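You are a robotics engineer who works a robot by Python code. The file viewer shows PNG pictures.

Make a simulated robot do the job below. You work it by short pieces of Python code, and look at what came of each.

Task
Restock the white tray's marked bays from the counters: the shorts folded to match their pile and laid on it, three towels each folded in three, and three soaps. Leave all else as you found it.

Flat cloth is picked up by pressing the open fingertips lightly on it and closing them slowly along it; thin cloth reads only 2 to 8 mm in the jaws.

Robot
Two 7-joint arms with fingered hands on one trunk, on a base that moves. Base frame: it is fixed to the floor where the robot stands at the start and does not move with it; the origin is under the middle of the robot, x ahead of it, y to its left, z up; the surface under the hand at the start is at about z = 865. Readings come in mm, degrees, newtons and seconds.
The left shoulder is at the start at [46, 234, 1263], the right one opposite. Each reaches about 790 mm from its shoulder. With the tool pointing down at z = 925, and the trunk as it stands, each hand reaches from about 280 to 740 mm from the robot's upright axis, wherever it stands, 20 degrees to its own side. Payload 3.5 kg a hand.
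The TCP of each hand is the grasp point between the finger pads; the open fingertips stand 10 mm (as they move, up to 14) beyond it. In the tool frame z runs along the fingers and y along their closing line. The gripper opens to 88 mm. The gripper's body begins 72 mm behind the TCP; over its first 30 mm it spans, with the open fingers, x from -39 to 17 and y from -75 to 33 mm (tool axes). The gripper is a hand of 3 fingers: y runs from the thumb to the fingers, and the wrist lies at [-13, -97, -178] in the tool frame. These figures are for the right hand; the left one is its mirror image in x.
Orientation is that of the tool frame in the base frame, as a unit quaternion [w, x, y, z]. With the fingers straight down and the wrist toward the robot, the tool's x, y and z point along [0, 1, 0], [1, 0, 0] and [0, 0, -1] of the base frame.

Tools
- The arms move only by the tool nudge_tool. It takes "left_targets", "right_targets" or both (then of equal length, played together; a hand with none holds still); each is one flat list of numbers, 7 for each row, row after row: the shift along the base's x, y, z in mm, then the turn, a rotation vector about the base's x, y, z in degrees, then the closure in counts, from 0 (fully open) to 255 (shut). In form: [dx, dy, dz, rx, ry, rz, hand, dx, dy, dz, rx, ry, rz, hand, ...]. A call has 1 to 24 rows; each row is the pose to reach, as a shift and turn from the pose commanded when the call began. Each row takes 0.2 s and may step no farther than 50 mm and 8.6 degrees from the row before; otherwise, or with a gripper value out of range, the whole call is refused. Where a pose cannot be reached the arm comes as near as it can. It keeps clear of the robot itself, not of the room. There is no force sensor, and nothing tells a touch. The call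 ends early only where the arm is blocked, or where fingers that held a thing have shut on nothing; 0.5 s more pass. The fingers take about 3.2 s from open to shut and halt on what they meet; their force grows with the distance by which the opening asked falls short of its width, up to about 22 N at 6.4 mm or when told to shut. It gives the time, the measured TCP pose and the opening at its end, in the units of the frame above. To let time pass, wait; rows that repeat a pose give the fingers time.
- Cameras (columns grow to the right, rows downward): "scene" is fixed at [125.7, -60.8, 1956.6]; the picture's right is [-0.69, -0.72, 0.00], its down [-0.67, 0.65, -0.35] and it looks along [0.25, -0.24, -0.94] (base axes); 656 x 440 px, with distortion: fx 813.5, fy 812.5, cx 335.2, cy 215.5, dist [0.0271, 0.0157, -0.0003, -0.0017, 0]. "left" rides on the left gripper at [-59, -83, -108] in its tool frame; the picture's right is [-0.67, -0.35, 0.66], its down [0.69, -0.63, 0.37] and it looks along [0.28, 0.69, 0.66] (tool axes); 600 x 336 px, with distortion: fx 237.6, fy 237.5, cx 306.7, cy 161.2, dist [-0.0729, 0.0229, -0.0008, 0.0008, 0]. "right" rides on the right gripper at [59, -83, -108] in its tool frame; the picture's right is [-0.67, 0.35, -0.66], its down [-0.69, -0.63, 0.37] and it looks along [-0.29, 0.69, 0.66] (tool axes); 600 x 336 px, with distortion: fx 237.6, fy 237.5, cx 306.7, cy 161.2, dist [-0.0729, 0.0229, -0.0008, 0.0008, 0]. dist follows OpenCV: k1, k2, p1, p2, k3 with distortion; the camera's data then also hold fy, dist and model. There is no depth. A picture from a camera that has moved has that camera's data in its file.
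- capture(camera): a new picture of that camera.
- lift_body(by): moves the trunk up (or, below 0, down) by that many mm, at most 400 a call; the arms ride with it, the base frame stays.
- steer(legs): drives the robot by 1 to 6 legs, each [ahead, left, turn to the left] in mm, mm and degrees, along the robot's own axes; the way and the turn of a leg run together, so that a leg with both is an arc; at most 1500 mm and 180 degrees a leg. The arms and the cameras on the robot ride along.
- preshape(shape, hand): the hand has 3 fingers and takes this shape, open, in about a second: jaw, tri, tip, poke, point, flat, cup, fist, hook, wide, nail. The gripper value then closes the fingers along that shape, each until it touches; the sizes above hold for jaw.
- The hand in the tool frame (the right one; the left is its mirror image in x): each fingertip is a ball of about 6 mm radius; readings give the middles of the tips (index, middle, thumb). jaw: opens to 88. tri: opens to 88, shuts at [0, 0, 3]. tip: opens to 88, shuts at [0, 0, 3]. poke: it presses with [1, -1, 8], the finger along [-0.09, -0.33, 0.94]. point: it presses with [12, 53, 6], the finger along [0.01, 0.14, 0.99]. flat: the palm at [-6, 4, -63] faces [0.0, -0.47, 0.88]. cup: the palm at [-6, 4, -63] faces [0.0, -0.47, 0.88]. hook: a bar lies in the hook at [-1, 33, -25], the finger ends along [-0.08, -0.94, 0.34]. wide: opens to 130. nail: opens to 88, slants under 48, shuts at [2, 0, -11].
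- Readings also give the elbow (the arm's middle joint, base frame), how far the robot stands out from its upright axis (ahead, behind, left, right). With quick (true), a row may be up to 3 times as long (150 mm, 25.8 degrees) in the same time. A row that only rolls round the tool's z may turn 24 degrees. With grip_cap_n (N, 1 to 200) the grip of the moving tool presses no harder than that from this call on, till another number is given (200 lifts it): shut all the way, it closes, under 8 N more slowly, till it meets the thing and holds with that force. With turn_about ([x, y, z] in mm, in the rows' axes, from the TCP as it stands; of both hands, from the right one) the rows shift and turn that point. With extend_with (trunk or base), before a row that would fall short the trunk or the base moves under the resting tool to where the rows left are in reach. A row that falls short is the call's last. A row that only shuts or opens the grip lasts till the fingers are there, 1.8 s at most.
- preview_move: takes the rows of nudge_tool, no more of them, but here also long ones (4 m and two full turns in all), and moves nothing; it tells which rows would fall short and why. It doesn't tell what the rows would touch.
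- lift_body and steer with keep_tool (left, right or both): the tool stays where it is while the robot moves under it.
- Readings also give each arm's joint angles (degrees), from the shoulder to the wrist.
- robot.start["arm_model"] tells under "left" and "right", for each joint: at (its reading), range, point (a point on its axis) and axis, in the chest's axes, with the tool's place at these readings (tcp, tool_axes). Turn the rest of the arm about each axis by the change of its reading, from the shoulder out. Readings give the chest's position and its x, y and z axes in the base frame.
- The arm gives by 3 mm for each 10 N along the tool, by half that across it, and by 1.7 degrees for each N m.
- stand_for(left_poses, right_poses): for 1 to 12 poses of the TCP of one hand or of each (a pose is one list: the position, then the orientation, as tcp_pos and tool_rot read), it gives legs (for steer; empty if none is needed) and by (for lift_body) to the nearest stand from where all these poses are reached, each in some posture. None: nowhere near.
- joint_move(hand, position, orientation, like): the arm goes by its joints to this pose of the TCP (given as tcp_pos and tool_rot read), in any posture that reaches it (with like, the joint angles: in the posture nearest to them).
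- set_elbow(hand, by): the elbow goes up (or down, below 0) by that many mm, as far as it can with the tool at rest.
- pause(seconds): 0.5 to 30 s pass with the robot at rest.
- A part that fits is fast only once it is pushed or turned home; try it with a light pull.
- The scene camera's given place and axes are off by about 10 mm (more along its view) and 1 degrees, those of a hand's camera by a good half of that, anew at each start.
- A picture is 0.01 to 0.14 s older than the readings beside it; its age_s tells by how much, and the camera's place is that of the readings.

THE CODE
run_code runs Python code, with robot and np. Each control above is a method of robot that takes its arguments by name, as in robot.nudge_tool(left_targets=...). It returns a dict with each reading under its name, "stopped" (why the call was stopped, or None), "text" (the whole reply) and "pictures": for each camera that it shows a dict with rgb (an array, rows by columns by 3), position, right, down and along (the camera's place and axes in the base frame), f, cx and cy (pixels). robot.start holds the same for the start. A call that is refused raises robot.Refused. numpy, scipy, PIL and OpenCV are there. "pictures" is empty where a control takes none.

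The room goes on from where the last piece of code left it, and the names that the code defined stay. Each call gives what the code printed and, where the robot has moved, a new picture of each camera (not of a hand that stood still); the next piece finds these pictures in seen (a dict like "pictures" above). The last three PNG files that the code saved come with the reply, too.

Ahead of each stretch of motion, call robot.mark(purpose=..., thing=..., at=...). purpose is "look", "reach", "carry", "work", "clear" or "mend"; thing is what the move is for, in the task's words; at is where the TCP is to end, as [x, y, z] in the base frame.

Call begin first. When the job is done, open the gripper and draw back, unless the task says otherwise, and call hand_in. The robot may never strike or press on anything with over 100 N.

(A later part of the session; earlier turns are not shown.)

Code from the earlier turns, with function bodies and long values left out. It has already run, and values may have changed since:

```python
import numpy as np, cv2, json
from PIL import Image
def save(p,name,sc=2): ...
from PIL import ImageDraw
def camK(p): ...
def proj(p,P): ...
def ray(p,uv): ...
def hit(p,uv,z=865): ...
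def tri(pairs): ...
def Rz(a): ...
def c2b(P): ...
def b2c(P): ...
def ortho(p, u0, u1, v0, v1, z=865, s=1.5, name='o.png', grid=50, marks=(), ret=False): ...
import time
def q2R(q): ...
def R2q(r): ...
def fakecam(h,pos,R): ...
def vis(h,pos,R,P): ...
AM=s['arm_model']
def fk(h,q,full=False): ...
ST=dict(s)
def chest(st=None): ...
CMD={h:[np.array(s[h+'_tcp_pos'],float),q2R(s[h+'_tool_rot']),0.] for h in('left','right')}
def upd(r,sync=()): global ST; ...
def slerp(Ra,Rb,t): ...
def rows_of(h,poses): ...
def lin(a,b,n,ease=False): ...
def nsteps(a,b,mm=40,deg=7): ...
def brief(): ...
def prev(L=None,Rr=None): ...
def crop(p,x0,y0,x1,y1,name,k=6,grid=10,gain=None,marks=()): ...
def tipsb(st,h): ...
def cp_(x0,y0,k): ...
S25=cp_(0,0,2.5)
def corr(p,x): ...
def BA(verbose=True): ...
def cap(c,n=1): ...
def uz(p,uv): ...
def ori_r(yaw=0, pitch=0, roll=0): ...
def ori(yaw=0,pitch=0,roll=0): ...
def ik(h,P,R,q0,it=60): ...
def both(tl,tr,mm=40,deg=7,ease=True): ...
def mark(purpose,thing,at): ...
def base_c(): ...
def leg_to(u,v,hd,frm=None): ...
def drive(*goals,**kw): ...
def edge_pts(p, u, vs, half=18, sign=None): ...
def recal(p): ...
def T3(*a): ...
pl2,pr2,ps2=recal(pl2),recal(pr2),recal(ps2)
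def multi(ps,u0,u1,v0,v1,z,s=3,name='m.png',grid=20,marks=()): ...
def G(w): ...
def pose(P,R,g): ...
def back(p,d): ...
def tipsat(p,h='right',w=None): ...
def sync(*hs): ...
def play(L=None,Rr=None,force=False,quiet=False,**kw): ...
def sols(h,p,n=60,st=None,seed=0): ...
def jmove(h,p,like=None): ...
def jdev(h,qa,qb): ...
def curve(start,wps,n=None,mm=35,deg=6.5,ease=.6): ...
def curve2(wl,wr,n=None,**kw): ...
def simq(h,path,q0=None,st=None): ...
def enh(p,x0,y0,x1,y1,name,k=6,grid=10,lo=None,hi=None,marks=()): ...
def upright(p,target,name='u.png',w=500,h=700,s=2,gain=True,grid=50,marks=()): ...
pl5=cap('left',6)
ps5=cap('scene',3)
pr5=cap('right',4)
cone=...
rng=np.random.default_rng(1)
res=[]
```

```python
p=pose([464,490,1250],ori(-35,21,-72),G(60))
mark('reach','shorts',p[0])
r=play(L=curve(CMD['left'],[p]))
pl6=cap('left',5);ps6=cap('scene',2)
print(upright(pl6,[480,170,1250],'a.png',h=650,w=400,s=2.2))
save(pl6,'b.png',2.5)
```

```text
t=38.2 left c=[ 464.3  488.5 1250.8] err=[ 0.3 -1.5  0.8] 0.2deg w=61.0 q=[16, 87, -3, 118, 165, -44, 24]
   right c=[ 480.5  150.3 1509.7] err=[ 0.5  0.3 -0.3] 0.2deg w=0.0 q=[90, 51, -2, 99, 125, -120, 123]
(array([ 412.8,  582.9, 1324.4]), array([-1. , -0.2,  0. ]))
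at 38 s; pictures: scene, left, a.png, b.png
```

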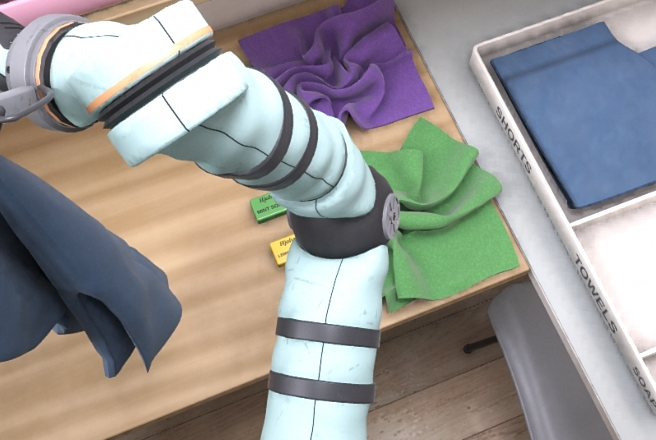

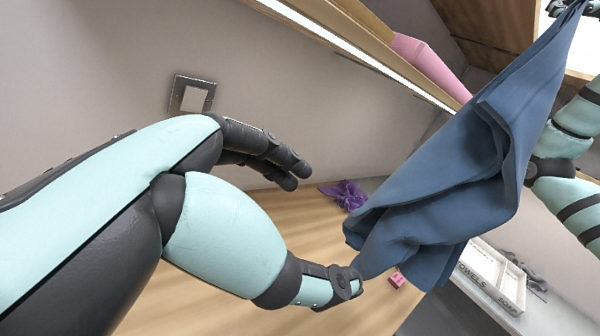

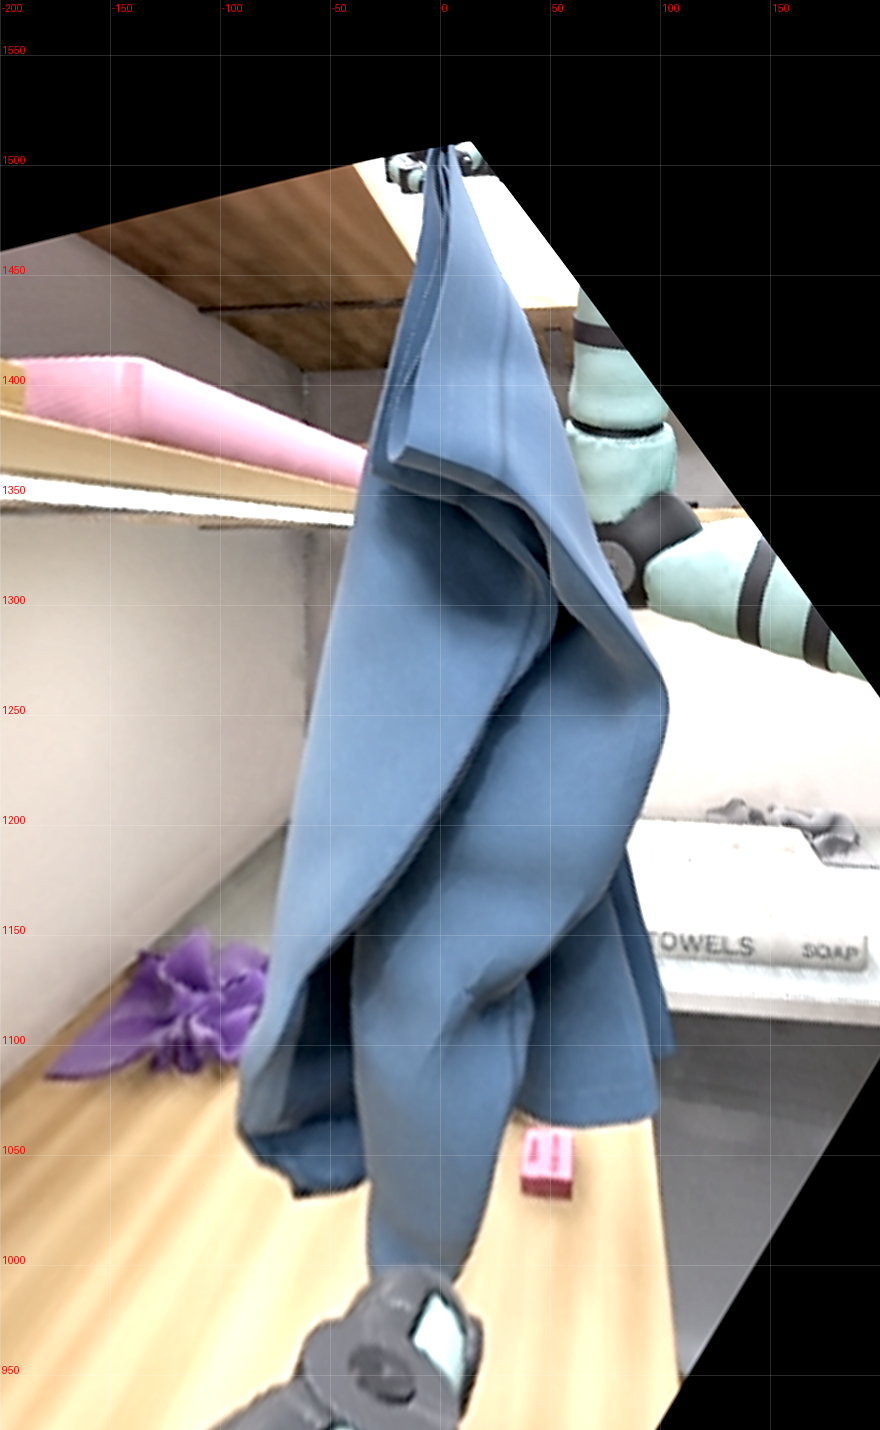

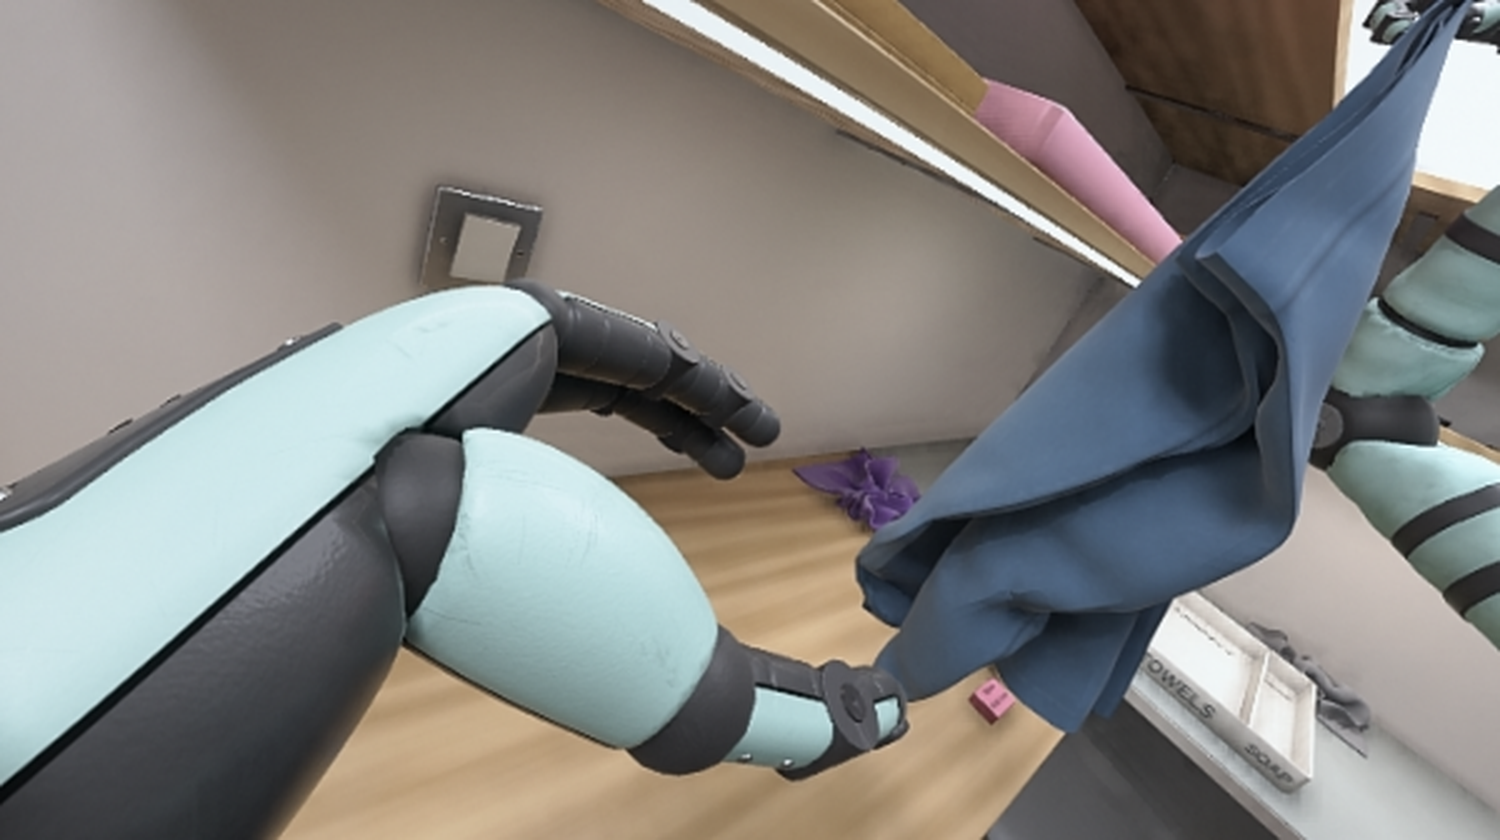

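```python
pl6=cap('left',10)
enh(pl6,460,0,600,190,'a.png',k=7)
print('near corner',T3((pl6,(480,103)),(cap('right',2),(226,292))))
for z in (1420,1480):
  for yaw in(70,90,105):
    for roll in (0,20,40):
        p=pose([440,230,z],ori(yaw,0,roll),255);Rr=curve(CMD['right'],[p])
        print('R',z,yaw,roll,prev(Rr=Rr)[:100],simq('right',Rr)[-1])
for z in (1380,1440):
  for yaw in(-110,-90,-75):
    for roll in (30,50):
        p=pose([415,230,z],ori(yaw,0,roll),G(50));L=curve(CMD['left'],[pose([400,420,z+30],ori(yaw+20,0,0),G(50)),back(p,80),p])
        print('L',z,yaw,roll,prev(L=L)[:130],simq('left',L)[-1])
```

```text
near corner (array([ 471. ,  277.2, 1352.5]), array([6.7, 6.7]))
R 1420 70 0 every row is in reach (array([ 101.,   34.,  -16.,   89.,  155., -147.,   73.]), 0, array([ 402.,  -12., 1351.]))
R 1420 70 20 every row is in reach (array([  98.,   33.,  -14.,   80.,  162., -144.,   77.]), 0, array([ 407.,  -11., 1333.]))
R 1420 70 40 right hand would fall short: row 12 (row 12: joint 5 at its end (1 is at the shoulder); short by 6.0 (array([  92.,   34.,  -15.,   76.,  163., -129.,   74.]), 20, array([ 410.,  -25., 1304.]))
R 1420 90 0 every row is in reach (array([ 102.,   34.,  -18.,   82.,  163., -144.,   52.]), 0, array([ 402.,  -10., 1354.]))
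R 1420 90 20 right hand would fall short: row 13, 14, 15, 16 (row 13: joint 5 at its end (1 is at the shoulder);  (array([  93.,   12.,   15.,   72.,  163., -163.,   90.]), 131, array([ 418.,   75., 1280.]))
R 1420 90 40 right hand would fall short: row 11, 12, 13, 14, 15, 16 (row 11: joint 5 at its end (1 is at the sho (array([  90.,   34.,  -23.,   66.,  163., -124.,   49.]), 136, array([ 411.,  -26., 1294.]))
R 1420 105 0 right hand would fall short: row 16, 17, 18, 19 (row 16: joint 5 at its end (1 is at the shoulder);  (array([  97.,   27.,   -6.,   76.,  163., -155.,   48.]), 39, array([ 413.,   16., 1322.]))
R 1420 105 20 right hand would fall short: row 12, 13, 14, 15, 16, 17, 18 (row 12: joint 5 at its end (1 is at the (array([  96.,   13.,    8.,   66.,  163., -163.,   70.]), 113, array([ 416.,   74., 1300.]))
R 1420 105 40 right hand would fall short: row 11, 12, 13, 14, 15, 16, 17, 18 (row 11: joint 5 at its end (1 is at (array([  96.,    5.,   23.,   57.,  163., -163.,   88.]), 140, array([ 411.,  111., 1287.]))
R 1480 70 0 every row is in reach (array([ 112.,   35.,  -19.,   74.,  160., -152.,   72.]), 0, array([ 383.,    3., 1405.]))
R 1480 70 20 right hand would fall short: row 13 (row 13: joint 5 at its end (1 is at the shoulder); short by 5.0 (array([ 108.,   35.,  -17.,   66.,  163., -144.,   73.]), 20, array([ 392.,   -2., 1384.]))
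R 1480 70 40 right hand would fall short: row 11, 12 (row 11: joint 5 at its end (1 is at the shoulder); short by (array([  99.,   12.,   23.,   64.,  163., -163.,  115.]), 37, array([ 413.,   78., 1315.]))
R 1480 90 0 right hand would fall short: row 16, 17 (row 16: joint 5 at its end (1 is at the shoulder); short by (array([ 111.,   36.,  -21.,   67.,  163., -144.,   46.]), 23, array([ 384.,   -1., 1401.]))
R 1480 90 20 right hand would fall short: row 12, 13, 14, 15, 16 (row 12: joint 5 at its end (1 is at the shoulde (array([ 111.,   41.,  -34.,   52.,  163., -118.,   31.]), 61, array([ 379.,  -25., 1401.]))
R 1480 90 40 right hand would fall short: row 11, 12, 13, 14, 15, 16 (row 11: joint 5 at its end (1 is at the sho (array([ 105.,   13.,   14.,   56.,  163., -163.,   88.]), 80, array([ 405.,   86., 1346.]))
R 1480 105 0 right hand would fall short: row 15, 16, 17, 18, 19 (row 15: joint 5 at its end (1 is at the shoulde (array([ 113.,   40.,  -30.,   59.,  163., -127.,   19.]), 54, array([ 376.,  -16., 1412.]))
R 1480 105 20 right hand would fall short: row 12, 13, 14, 15, 16, 17, 18 (row 12: joint 5 at its end (1 is at the (array([ 110.,   17.,    4.,   54.,  163., -163.,   62.]), 88, array([ 396.,   79., 1376.]))
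R 1480 105 40 right hand would fall short: row 11, 12, 13, 14, 15, 16, 17, 18 (row 11: joint 5 at its end (1 is at (array([ 111.,   13.,   14.,   41.,  163., -163.,   73.]), 112, array([ 393.,   99., 1375.]))
L 1380 -110 30 left hand would fall short: row 11, 12, 13, 14, 15, 16, 17 (row 11: joint 5 at its end (1 is at the shoulder); short by 8.0 mm and (array([ 102.,   37.,  -33.,  103.,  132., -102.,    8.]), 0, array([ 398.,  567., 1356.]))
L 1380 -110 50 left hand would fall short: row 10, 11, 12, 13, 14, 15 (row 10: joint 5 at its end (1 is at the shoulder); short by 6.0 mm and 3.0 (array([100.,  43., -33., 118., 112., -89.,   4.]), 0, array([ 392.,  598., 1348.]))
L 1380 -90 30 every row is in reach (array([ 105.,   34.,  -33.,  107.,  124., -113.,   36.]), 0, array([ 398.,  548., 1367.]))
L 1380 -90 50 every row is in reach (array([ 103.,   33.,  -32.,  119.,  109., -117.,   37.]), 0, array([ 402.,  544., 1355.]))
L 1380 -75 30 every row is in reach (array([ 114.,   38.,  -43.,  107.,  123., -111.,   51.]), 0, array([ 377.,  552., 1411.]))
L 1380 -75 50 left hand would fall short: row 18, 19, 20, 21, 22, 23, 24 (row 18: the arm would meet the robot's body; short by 4.0 mm and 1.0 d (array([ 117.,   37.,  -47.,  118.,  111., -116.,   53.]), 0, array([ 373.,  544., 1421.]))
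L 1440 -110 30 left hand would fall short: row 10, 11, 12, 13, 14, 15, 16, 17, 18 (row 10: joint 5 at its end (1 is at the shoulder); short by 12 (array([ 105.,   22.,  -14.,   91.,  138., -132.,   24.]), 0, array([ 404.,  493., 1354.]))
L 1440 -110 50 left hand would fall short: row 9, 10, 11, 12, 13, 14, 15, 16 (row 9: joint 5 at its end (1 is at the shoulder); short by 10.0 mm  (array([107.,  42., -32., 108., 120., -93.,   1.]), 0, array([ 382.,  584., 1386.]))
L 1440 -90 30 left hand would fall short: row 12, 13, 14, 15 (row 12: joint 5 at its end (1 is at the shoulder); short by 13.0 mm and 5.0 degree (array([ 114.,   34.,  -32.,   95.,  131., -117.,   33.]), 0, array([ 381.,  535., 1407.]))
L 1440 -90 50 left hand would fall short: row 11, 12, 13, 14 (row 11: joint 5 at its end (1 is at the shoulder); short by 10.0 mm and 4.0 degree (array([ 113.,   37.,  -34.,  109.,  115., -111.,   30.]), 0, array([ 378.,  552., 1410.]))
L 1440 -75 30 every row is in reach (array([ 121.,   37.,  -41.,   96.,  129., -116.,   47.]), 0, array([ 361.,  538., 1441.]))
L 1440 -75 50 every row is in reach (array([ 122.,   37.,  -43.,  107.,  116., -119.,   47.]), 0, array([ 358.,  536., 1445.]))
at 40 s; pictures: scene, a.png
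```

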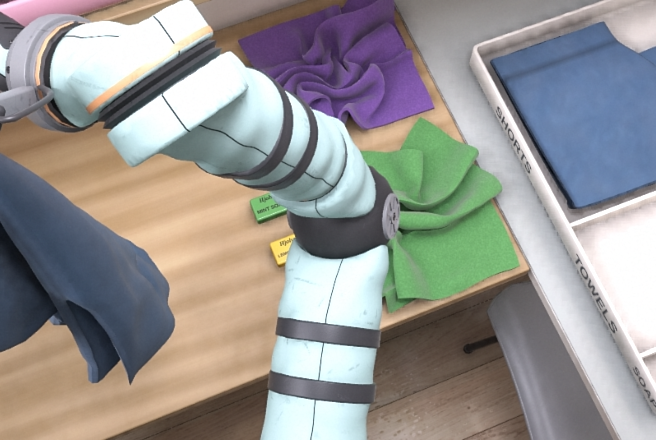

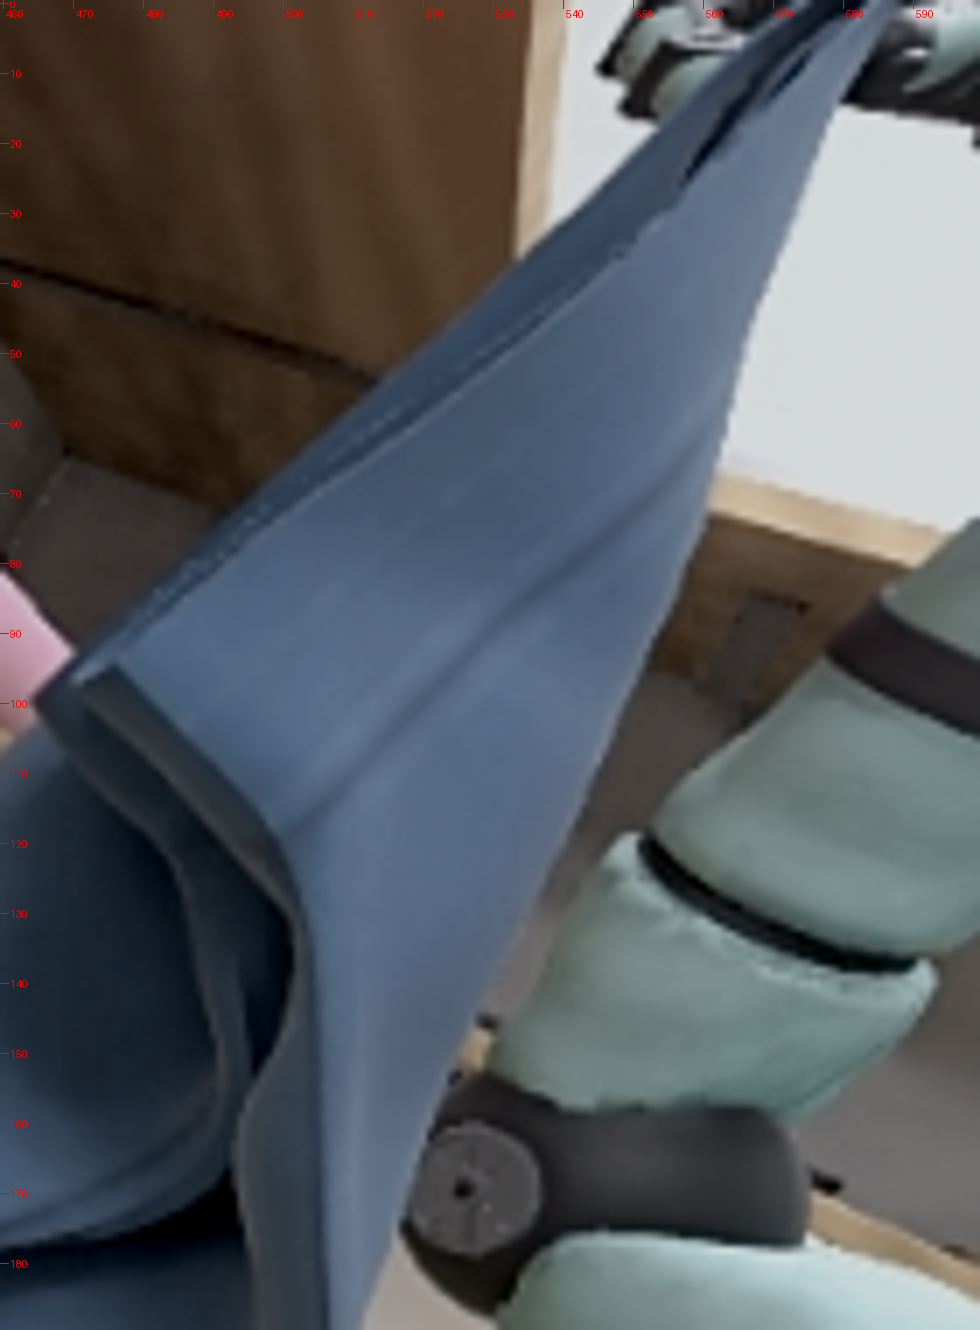

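```python
def margin(h,q):
    lo,hi=np.array(AM[h]['range']).T;return round(min((q-lo).min(),(hi-q).min()))
for z in (1260,1310):
  for u in (440,490):
   for yaw,roll in((75,10),(90,0),(90,20),(75,30)):
        p=pose([u,260,z],ori(yaw,0,roll),255);Rr=curve(CMD['right'],[p]);q=simq('right',Rr)[-1]
        print('R',z,u,yaw,roll,prev(Rr=Rr)[:90],q,margin('right',q[0]))
for z in (1220,1270):
 for u in (415,465):
  for yaw,roll in((-105,30),(-105,45),(-90,30),(-90,45)):
        p=pose([u,260,z],ori(yaw,0,roll),G(50));L=curve(CMD['left'],[pose([450,430,z+30],ori(-50,5,-10),G(50)),back(p,80),p]);q=simq('left',L)[-1]
        print('L',z,u,yaw,roll,prev(L=L)[:130],q,margin('left',q[0]))
```

```text
R 1260 440 75 10 every row is in reach (array([  74.,   23.,  -15.,  106.,  141., -140.,   68.]), 0, array([ 411.,    0., 1195.])) 23
R 1260 440 90 0 every row is in reach (array([  75.,   21.,  -14.,  105.,  145., -145.,   55.]), 0, array([ 413.,   13., 1196.])) 19
R 1260 440 90 20 every row is in reach (array([  76.,   21.,  -15.,   93.,  157., -144.,   60.]), 0, array([ 413.,   15., 1197.])) 7
R 1260 440 75 30 every row is in reach (array([  72.,   21.,  -12.,   96.,  149., -137.,   70.]), 0, array([ 407.,    3., 1178.])) 15
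R 1260 490 75 10 every row is in reach (array([  76.,   20.,  -13.,   94.,  138., -143.,   59.]), 0, array([ 413.,   16., 1200.])) 21
R 1260 490 90 0 every row is in reach (array([  77.,   18.,  -12.,   93.,  142., -148.,   47.]), 0, array([ 414.,   26., 1201.])) 16
R 1260 490 90 20 every row is in reach (array([  79.,   19.,  -14.,   78.,  156., -149.,   53.]), 0, array([ 417.,   28., 1215.])) 8
R 1260 490 75 30 every row is in reach (array([  75.,   20.,  -11.,   82.,  148., -141.,   63.]), 0, array([ 413.,   17., 1195.])) 16
R 1310 440 75 10 every row is in reach (array([  83.,   25.,  -14.,   99.,  146., -140.,   70.]), 0, array([ 417.,    3., 1242.])) 18
R 1310 440 90 0 every row is in reach (array([  84.,   23.,  -13.,   99.,  150., -145.,   57.]), 0, array([ 419.,   15., 1244.])) 14
R 1310 440 90 20 every row is in reach (array([  84.,   22.,  -15.,   87.,  162., -145.,   62.]), 0, array([ 419.,   19., 1243.])) 2
R 1310 440 75 30 every row is in reach (array([  79.,   23.,  -12.,   91.,  154., -138.,   73.]), 0, array([ 416.,    6., 1222.])) 10
R 1310 490 75 10 every row is in reach (array([  84.,   23.,  -13.,   87.,  143., -144.,   62.]), 0, array([ 419.,   18., 1246.])) 20
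R 1310 490 90 0 every row is in reach (array([  85.,   21.,  -12.,   87.,  147., -149.,   49.]), 0, array([ 420.,   29., 1248.])) 15
R 1310 490 90 20 every row is in reach (array([  87.,   21.,  -15.,   72.,  161., -151.,   55.]), 0, array([ 420.,   32., 1260.])) 3
R 1310 490 75 30 every row is in reach (array([  83.,   22.,  -12.,   76.,  153., -142.,   66.]), 0, array([ 419.,   21., 1239.])) 11
L 1220 415 -105 30 every row is in reach (array([ 81.,  44., -41., 128., 109., -87.,  11.]), 0, array([ 393.,  632., 1257.])) 16
L 1220 415 -105 45 every row is in reach (array([ 79.,  46., -42., 138.,  92., -83.,  12.]), 0, array([ 387.,  644., 1249.])) 6
L 1220 415 -90 30 every row is in reach (array([ 89.,  46., -48., 131., 102., -90.,  34.]), 0, array([ 394.,  625., 1294.])) 13
L 1220 415 -90 45 every row is in reach (array([ 90.,  46., -52., 140.,  87., -93.,  39.]), 0, array([ 394.,  622., 1300.])) 4
L 1220 465 -105 30 every row is in reach (array([ 79.,  42., -40., 118., 110., -88.,   1.]), 0, array([ 395.,  625., 1243.])) 26
L 1220 465 -105 45 every row is in reach (array([ 75.,  44., -40., 128.,  93., -82.,  -0.]), 0, array([ 387.,  641., 1228.])) 16
L 1220 465 -90 30 every row is in reach (array([ 85.,  44., -46., 122., 101., -89.,  22.]), 0, array([ 396.,  623., 1273.])) 22
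L 1220 465 -90 45 every row is in reach (array([ 85.,  45., -49., 131.,  84., -89.,  26.]), 0, array([ 394.,  628., 1271.])) 13
L 1270 415 -105 30 every row is in reach (array([ 87.,  43., -36., 123., 118., -93.,  12.]), 0, array([ 396.,  620., 1286.])) 21
L 1270 415 -105 45 every row is in reach (array([ 84.,  45., -36., 133., 102., -88.,  12.]), 0, array([ 392.,  633., 1277.])) 11
L 1270 415 -90 30 every row is in reach (array([ 94.,  46., -43., 126., 111., -94.,  33.]), 0, array([ 392.,  617., 1322.])) 18
L 1270 415 -90 45 every row is in reach (array([ 95.,  46., -46., 135.,  97., -96.,  37.]), 0, array([ 390.,  618., 1327.])) 9
L 1270 465 -105 30 every row is in reach (array([ 85.,  41., -36., 114., 118., -94.,   3.]), 0, array([ 401.,  612., 1271.])) 30
L 1270 465 -105 45 every row is in reach (array([ 81.,  43., -35., 124., 101., -88.,   1.]), 0, array([ 395.,  628., 1254.])) 20
L 1270 465 -90 30 every row is in reach (array([ 90.,  43., -42., 117., 109., -94.,  23.]), 0, array([ 397.,  613., 1301.])) 27
L 1270 465 -90 45 every row is in reach (array([ 90.,  45., -44., 127.,  94., -93.,  25.]), 0, array([ 395.,  619., 1298.])) 17
at 40 s; pictures: scene
```

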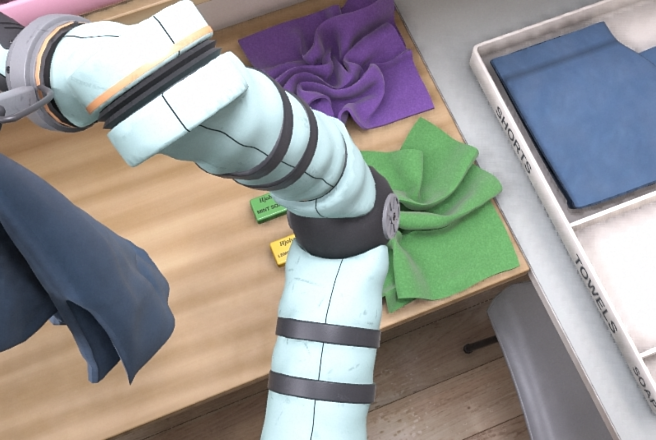

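```python
def line_v(obs):
    # a line parallel to v, from rays in several views -> (u,z)
    A=[];b=[]
    for p,uv in obs:
        c,v=ray(p,uv);c=b2c(c);v=b2c(v[0]);n=np.array([-v[2],v[0]]);n/=np.linalg.norm(n);A.append(n);b.append(n@c[[0,2]])
    return np.linalg.lstsq(np.array(A),np.array(b),rcond=None)[0]
print('low front edge',line_v([(ps2,(0,68)),(pr5,S25(335,445)),(pl6,S25(1140,280))]))
print('top front edge',line_v([(ps2,(0,55)),(pr5,S25(328,430)),(pl6,S25(780,0))]))
print('upper shelf',line_v([(pr5,S25(108,106)),(pl6,S25(1337,50))]))
print('left end',b2c(hit(pr5,S25(328,430),1360)))
cp,cR=chest()
p=pose([465,260,1290],ori(78,0,22),255);q=simq('right',curve(CMD['right'],[p]))[-1][0]
print(b2c(fk('right',q,True)[2]@cR.T+cp))
```

```text
low front edge [ 595.9 1352.9]
top front edge [ 602.4 1362. ]
upper shelf [ 597.  1630.7]
left end [ 601.   672.1 1360. ]
[[  96.8  101.1 1241.5]
 [ 117.2   38.5 1256. ]
 [ 204.7   26.4 1237.3]
 [ 416.1   12.5 1217.6]
 [ 469.6   53.2 1286.1]
 [ 524.1  149.  1446.3]
 [ 514.5  184.6 1405.5]]
at 40 s; pictures: none, as the robot has not moved
```

```python
def lift(by,keep=None):
    a=dict(by=by)
    if keep: a['keep_tool']=keep
    r=robot.lift_body(**a);upd(r,('left','right'));print('lift',r['stopped'],ST['trunk travel left (down, up)'],b2c(ST['chest position']),np.round(np.degrees(np.arcsin(-ST['chest axes'][0][2])),1));print(brief());return r
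mark('work','shorts',c2b([435,260,1390]))
lift(100,'both')
hr=pose([435,260,1390],ori(78,0,15),255)
hl=pose([385,390,1400],ori(-85,0,20),G(55))
L,Rr=curve2([pose([440,460,1340],ori(-55,10,-30),G(55)),hl],[hr],n=20)
print(prev(L,Rr),simq('left',L)[-1],simq('right',Rr)[-1])
```

```text
lift None [-419.0, 36.0] [  44.7  272.  1342.7] 0.4
t=41.8 left c=[ 463.9  488.3 1249.6] err=[0. 0. 0.] 0.0deg w=61.0 q=[12, 74, -13, 113, 156, -45, 16]
   right c=[ 480.6  149.8 1509.1] err=[0. 0. 0.] 0.0deg w=0.0 q=[68, 44, 4, 115, 117, -116, 120]
every row is in reach (array([ 83.,  69., -29., 128., 138., -95.,  23.]), 0, array([ 298.,  729., 1427.])) (array([  77.,   23.,  -15.,   96.,  147., -139.,   64.]), 0, array([ 401.,    3., 1324.]))
at 42 s; pictures: scene
```

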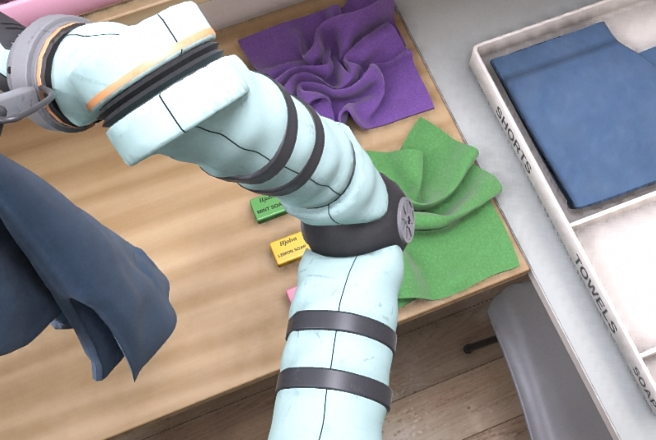

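```python
r=play(L,Rr)
time.sleep(1.5)
pl7=cap('left',3);pr7=cap('right',3)
save(pl7,'a.png',2.5);save(pr7,'b.png',2.5)
```

```text
t=47.3 left c=[ 385.1  390.3 1401.6] err=[0.1 0.3 1.6] 0.4deg w=56.8 q=[80, 67, -25, 128, 139, -99, 26]
   right c=[ 434.5  260.2 1390.8] err=[-0.5  0.2  0.8] 0.3deg w=0.0 q=[77, 25, -16, 97, 146, -135, 62]
at 49 s; pictures: scene, right, left, a.png, b.png
```

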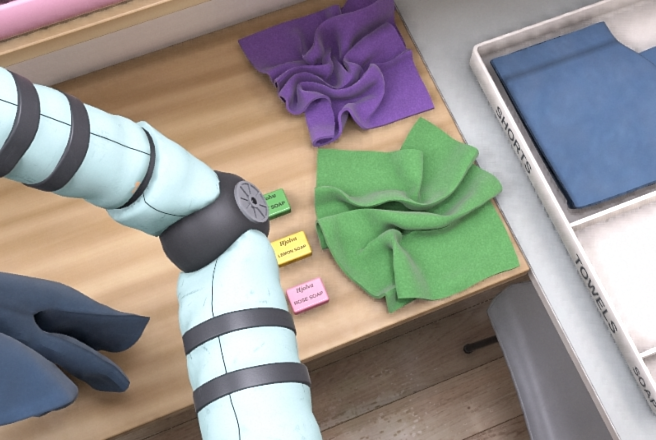

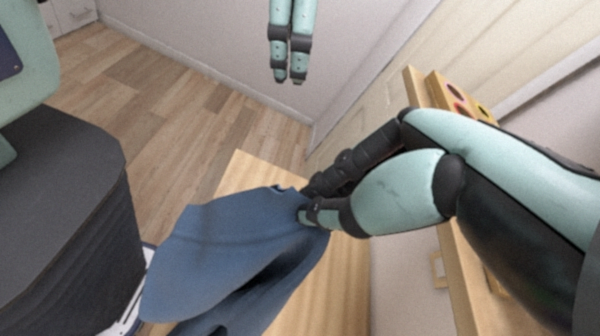

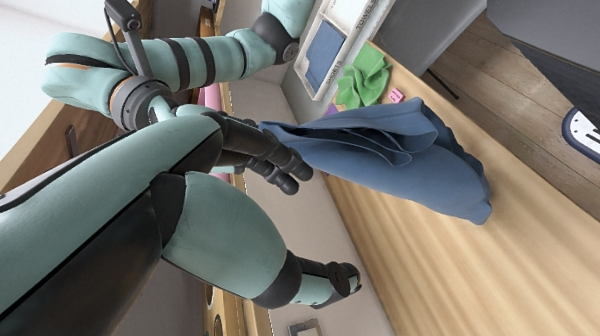

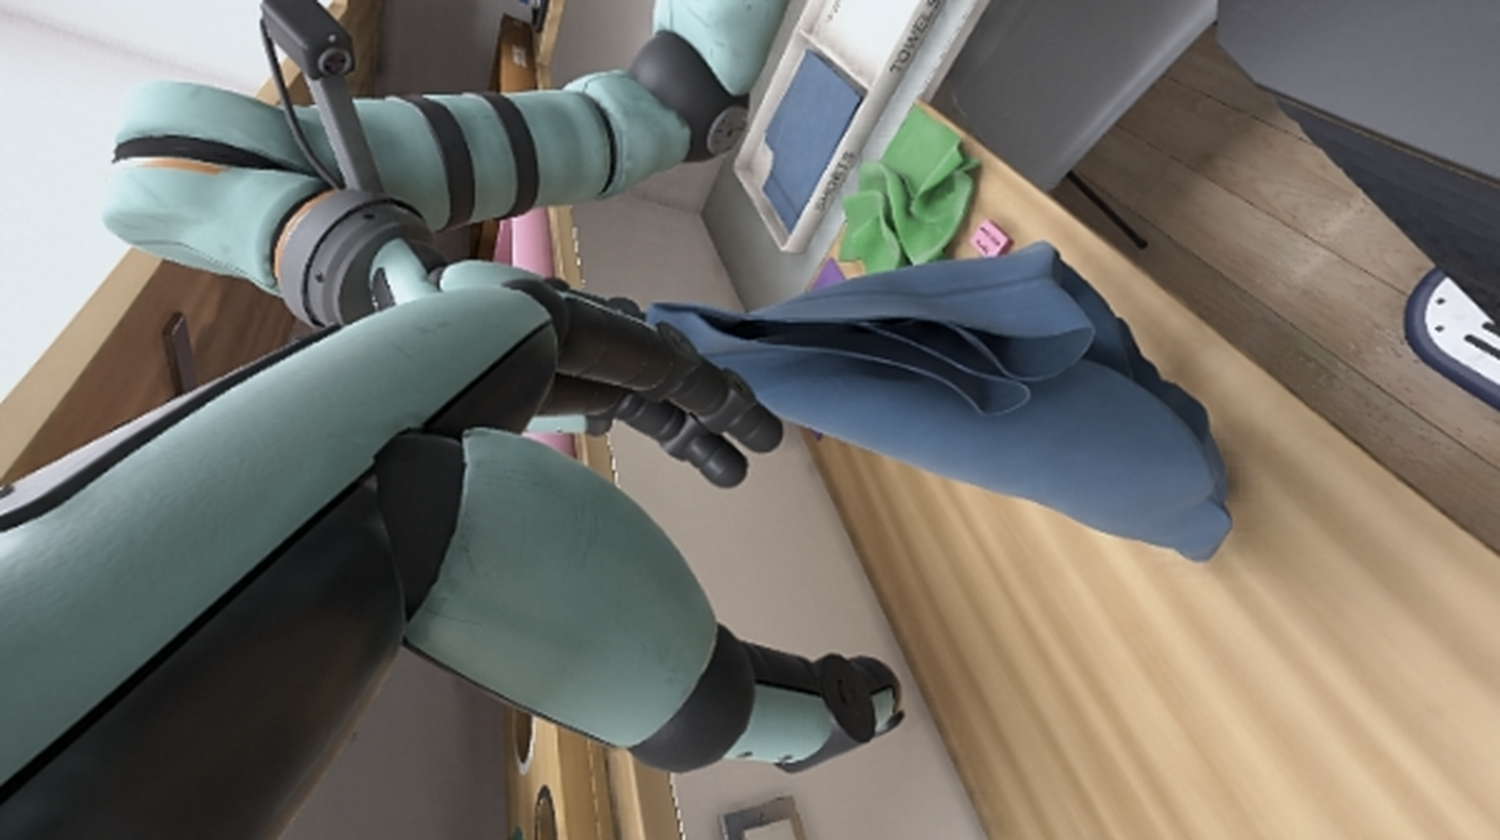

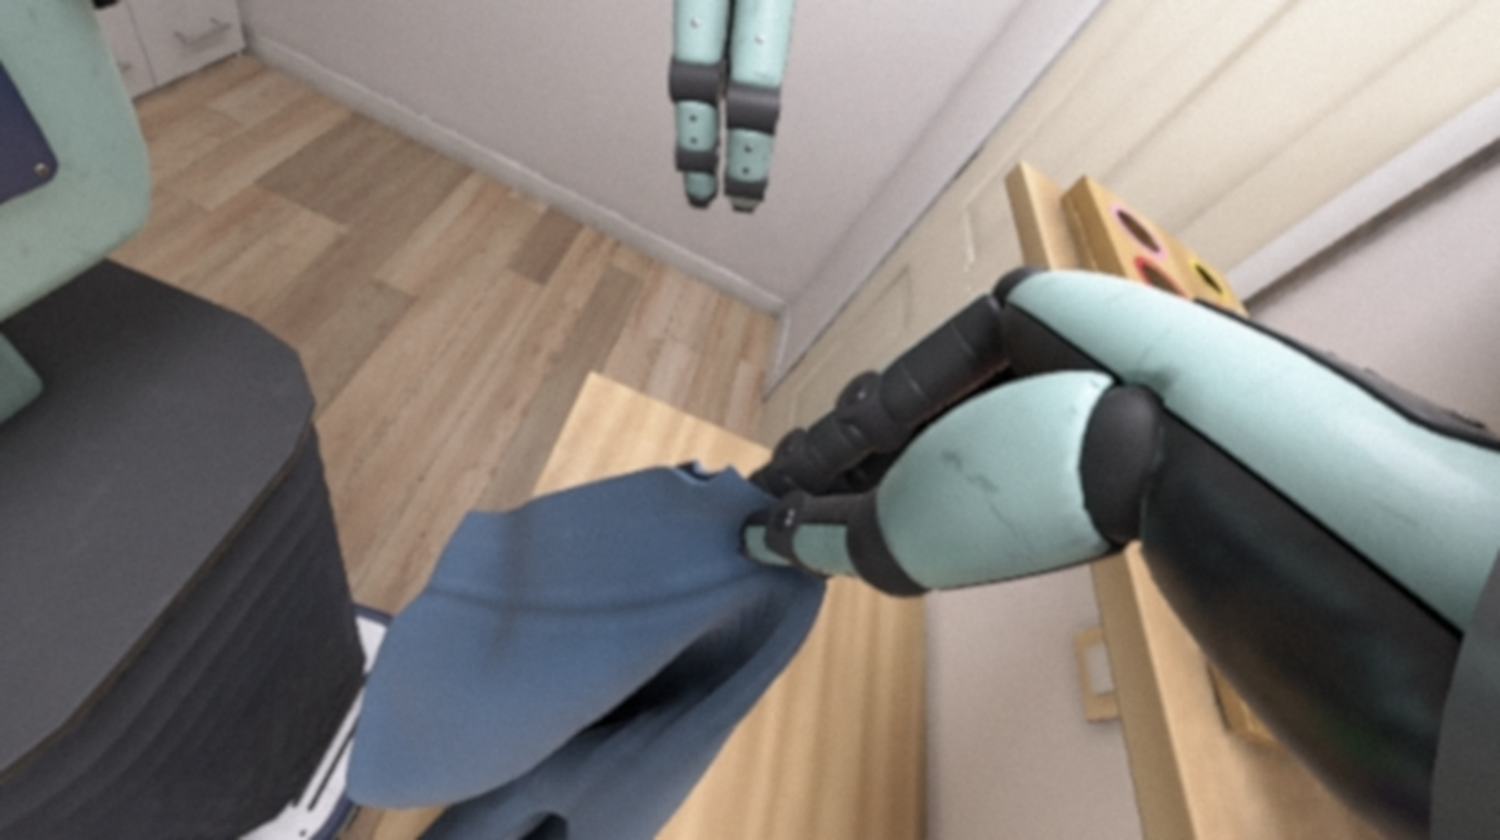

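```python
pl7=cap('left',6);pr7=cap('right',8)
Pr=np.array(ST['right_tcp_pos']);RR=q2R(ST['right_tool_rot']).as_matrix()
enh(pl7,250,85,450,185,'a.png',k=8,marks=proj(pl7,[Pr,Pr+RR[:,0]*20,Pr+RR[:,2]*20]))
enh(pr7,160,165,340,290,'b.png',k=8,marks=proj(pr7,[Pr,Pr+RR[:,0]*20,Pr+RR[:,2]*20]))
def onplane(p,uv,P0,n):
    c,v=ray(p,uv);t=((P0-c)@n)/(v@n);return c+v*t[:,None]
pts=[(293,186.5),(280,193),(270,186),(250,189),(215,198),(187,205),(173,235),(230,245),(280,238)]
X=onplane(pr7,pts,Pr,RR[:,1]);print(np.c_[b2c(X),(X-Pr)@RR])
print('corner1',T3((pl7,(422,99)),(pr7,(187,205))),'corner1b',T3((pl7,(437,134)),(pr7,(187,205))))
```

```text
[[ 418.5  263.6 1397.1   17.5   -0.    -1.9]
 [ 415.5  264.3 1384.4   17.2    0.    11.2]
 [ 408.2  265.9 1384.7   24.4   -0.    12.8]
 [ 399.4  267.9 1369.1   29.1   -0.    30.3]
 [ 381.3  271.9 1329.6   36.8    0.    73.2]
 [ 361.2  276.4 1286.    45.5   -0.   120.6]
 [ 351.8  278.7 1174.8   26.    -0.   230.5]
 [ 413.   265.2 1256.8  -13.2   -0.   135.1]
 [ 438.8  259.4 1332.1  -19.4   -0.    55.6]]
corner1 (array([ 344.8,  286.3, 1253.9]), array([13.3, 13.3])) corner1b (array([ 354.3,  303.6, 1218.9]), array([0.3, 0.3]))
at 50 s; pictures: a.png, b.png
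```

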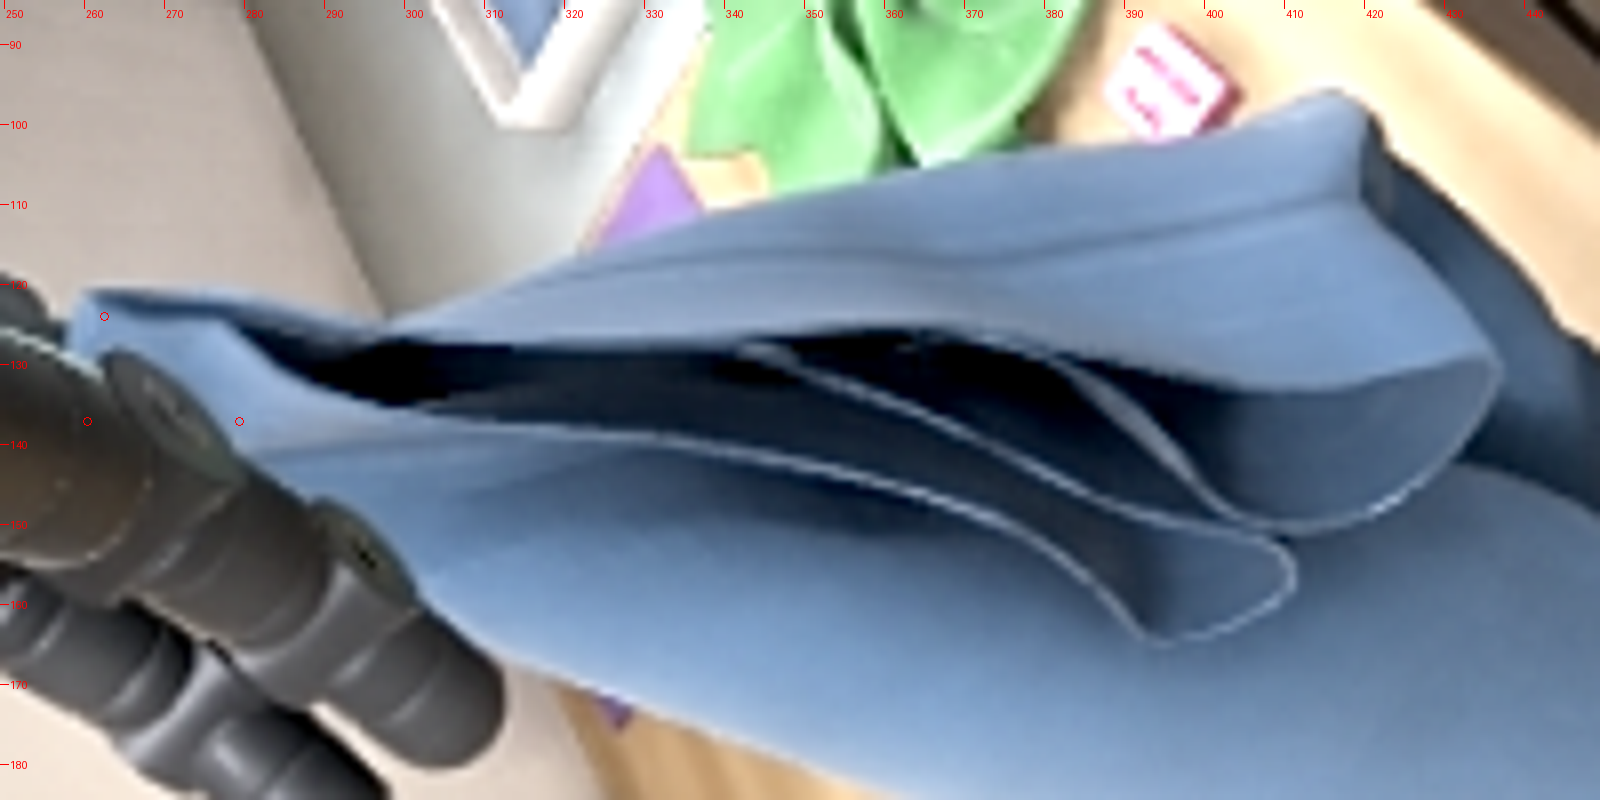

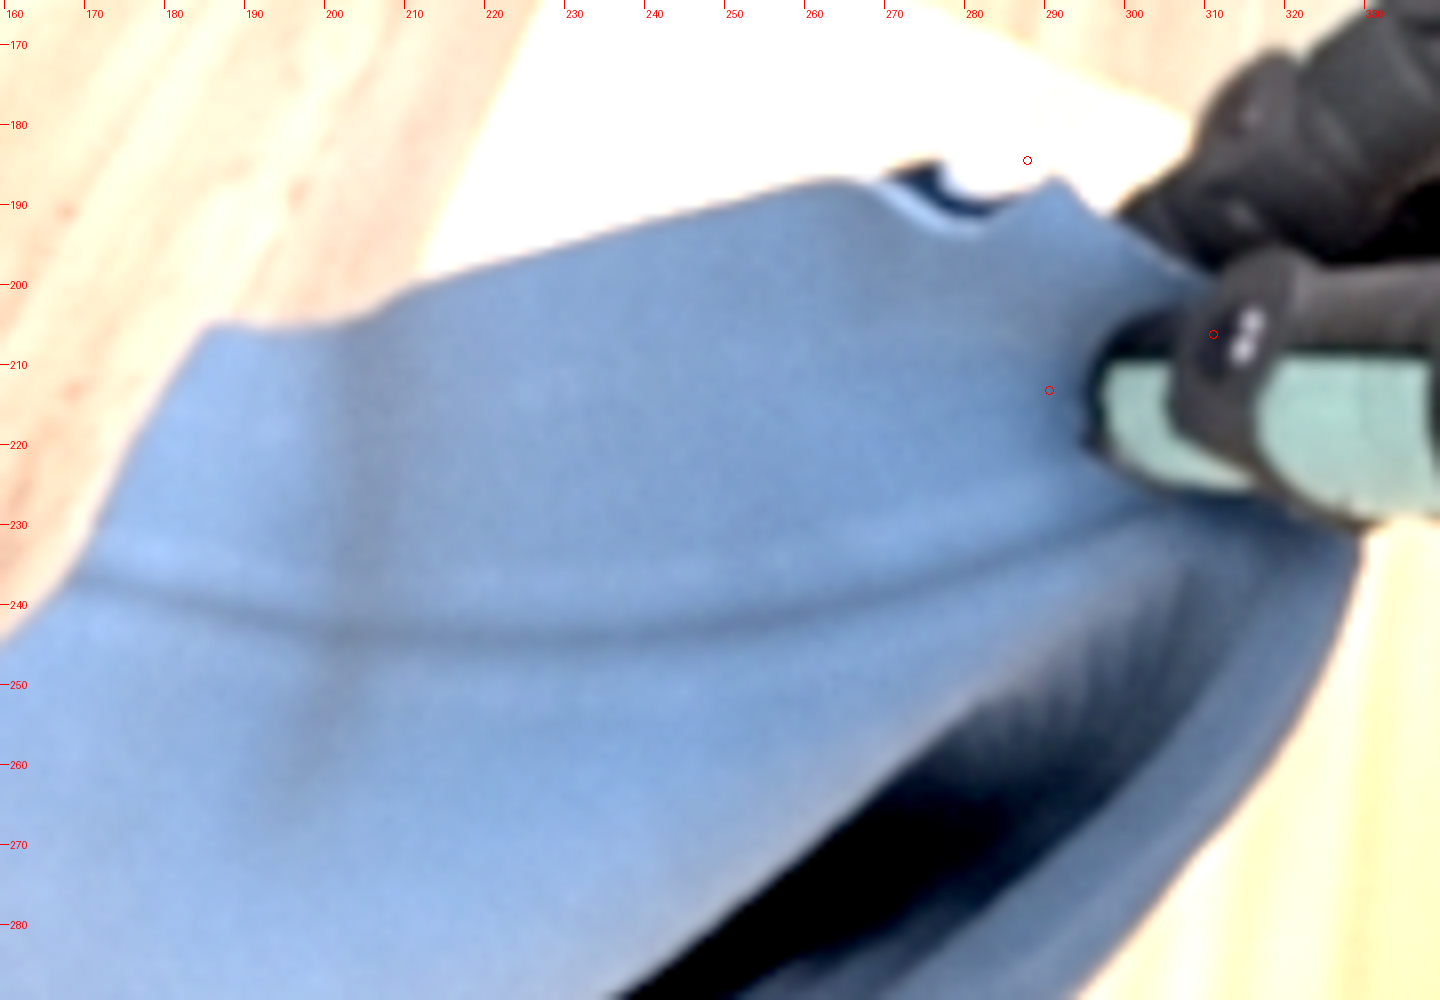

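```python
for nm,pts in [('left layer',[(261,121),(277,125),(285,132),(300,137),(320,138),(340,140),(375,149),(393,164)]),('right layer',[(280,122),(297,126),(320,128),(345,126),(365,125),(410,133),(436,130)]),('inner',[(342,128),(365,127)])]:
  for y in(0,10,20):
    X=onplane(pl7,pts,Pr+RR[:,1]*y,RR[:,1]);T=(X-Pr)@RR
    print(nm,y,[tuple(np.round(t[[0,2]]).astype(int).tolist()) for t in T])
print((b2c(pl7['position'])),(pl7['position']-Pr)@RR)
```

```text
left layer 0 [(24, -2), (19, 14), (9, 24), (1, 43), (-1, 66), (-4, 93), (-23, 152), (-63, 208)]
left layer 10 [(35, -4), (30, 11), (21, 21), (13, 38), (12, 60), (8, 85), (-9, 140), (-46, 193)]
left layer 20 [(46, -6), (42, 8), (33, 17), (26, 33), (24, 53), (21, 76), (5, 128), (-30, 177)]
right layer 0 [(24, 16), (18, 35), (16, 61), (20, 89), (23, 113), (11, 185), (18, 223)]
right layer 10 [(35, 13), (30, 30), (28, 55), (31, 81), (34, 103), (23, 171), (30, 206)]
right layer 20 [(46, 10), (41, 26), (39, 48), (43, 73), (45, 93), (35, 157), (41, 190)]
inner 0 [(17, 87), (20, 114)]
inner 10 [(28, 79), (31, 105)]
inner 20 [(40, 71), (42, 95)]
[ 294.3  448.5 1475.2] [192.8 154.4 -35.4]
at 50 s; pictures: none, as the robot has not moved
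```

```python
RL=ori(-102,0,42)
pp=Pr+RR@np.array([2,9,54.])
gB=(pp-RL.as_matrix()[:,2]*4,RL,G(55));print(b2c(gB[0]),b2c(back(gB,65)[0]))
L=curve(CMD['left'],[back(gB,65)],mm=25,deg=5)
print(prev(L=L+[gB]))
mark('reach','shorts',gB[0])
r=play(L=L)
pl8=cap('left',4);pr8=cap('right',4)
enh(pl8,200,90,450,290,'a.png',k=6,marks=proj(pl8,np.r_[tipsat(gB,'left'),[pp]]))
crop(pr8,150,60,370,290,'b.png',k=5,marks=proj(pr8,np.r_[tipsat(gB,'left'),[pp],tipsb(ST,'left')]))
```

```text
[ 418.3  273.  1342.1] [ 375.8  282.1 1390.4]
every row is in reach
t=52.4 left c=[ 376.5  282.5 1391.6] err=[0.7 0.4 1.2] 0.2deg w=56.8 q=[84, 46, -30, 136, 112, -96, 22]
   right c=[ 434.6  259.7 1390.7] err=[-0.4 -0.3  0.7] 0.4deg w=0.0 q=[77, 25, -16, 97, 145, -135, 62]
at 53 s; pictures: scene, left, a.png, b.png
```

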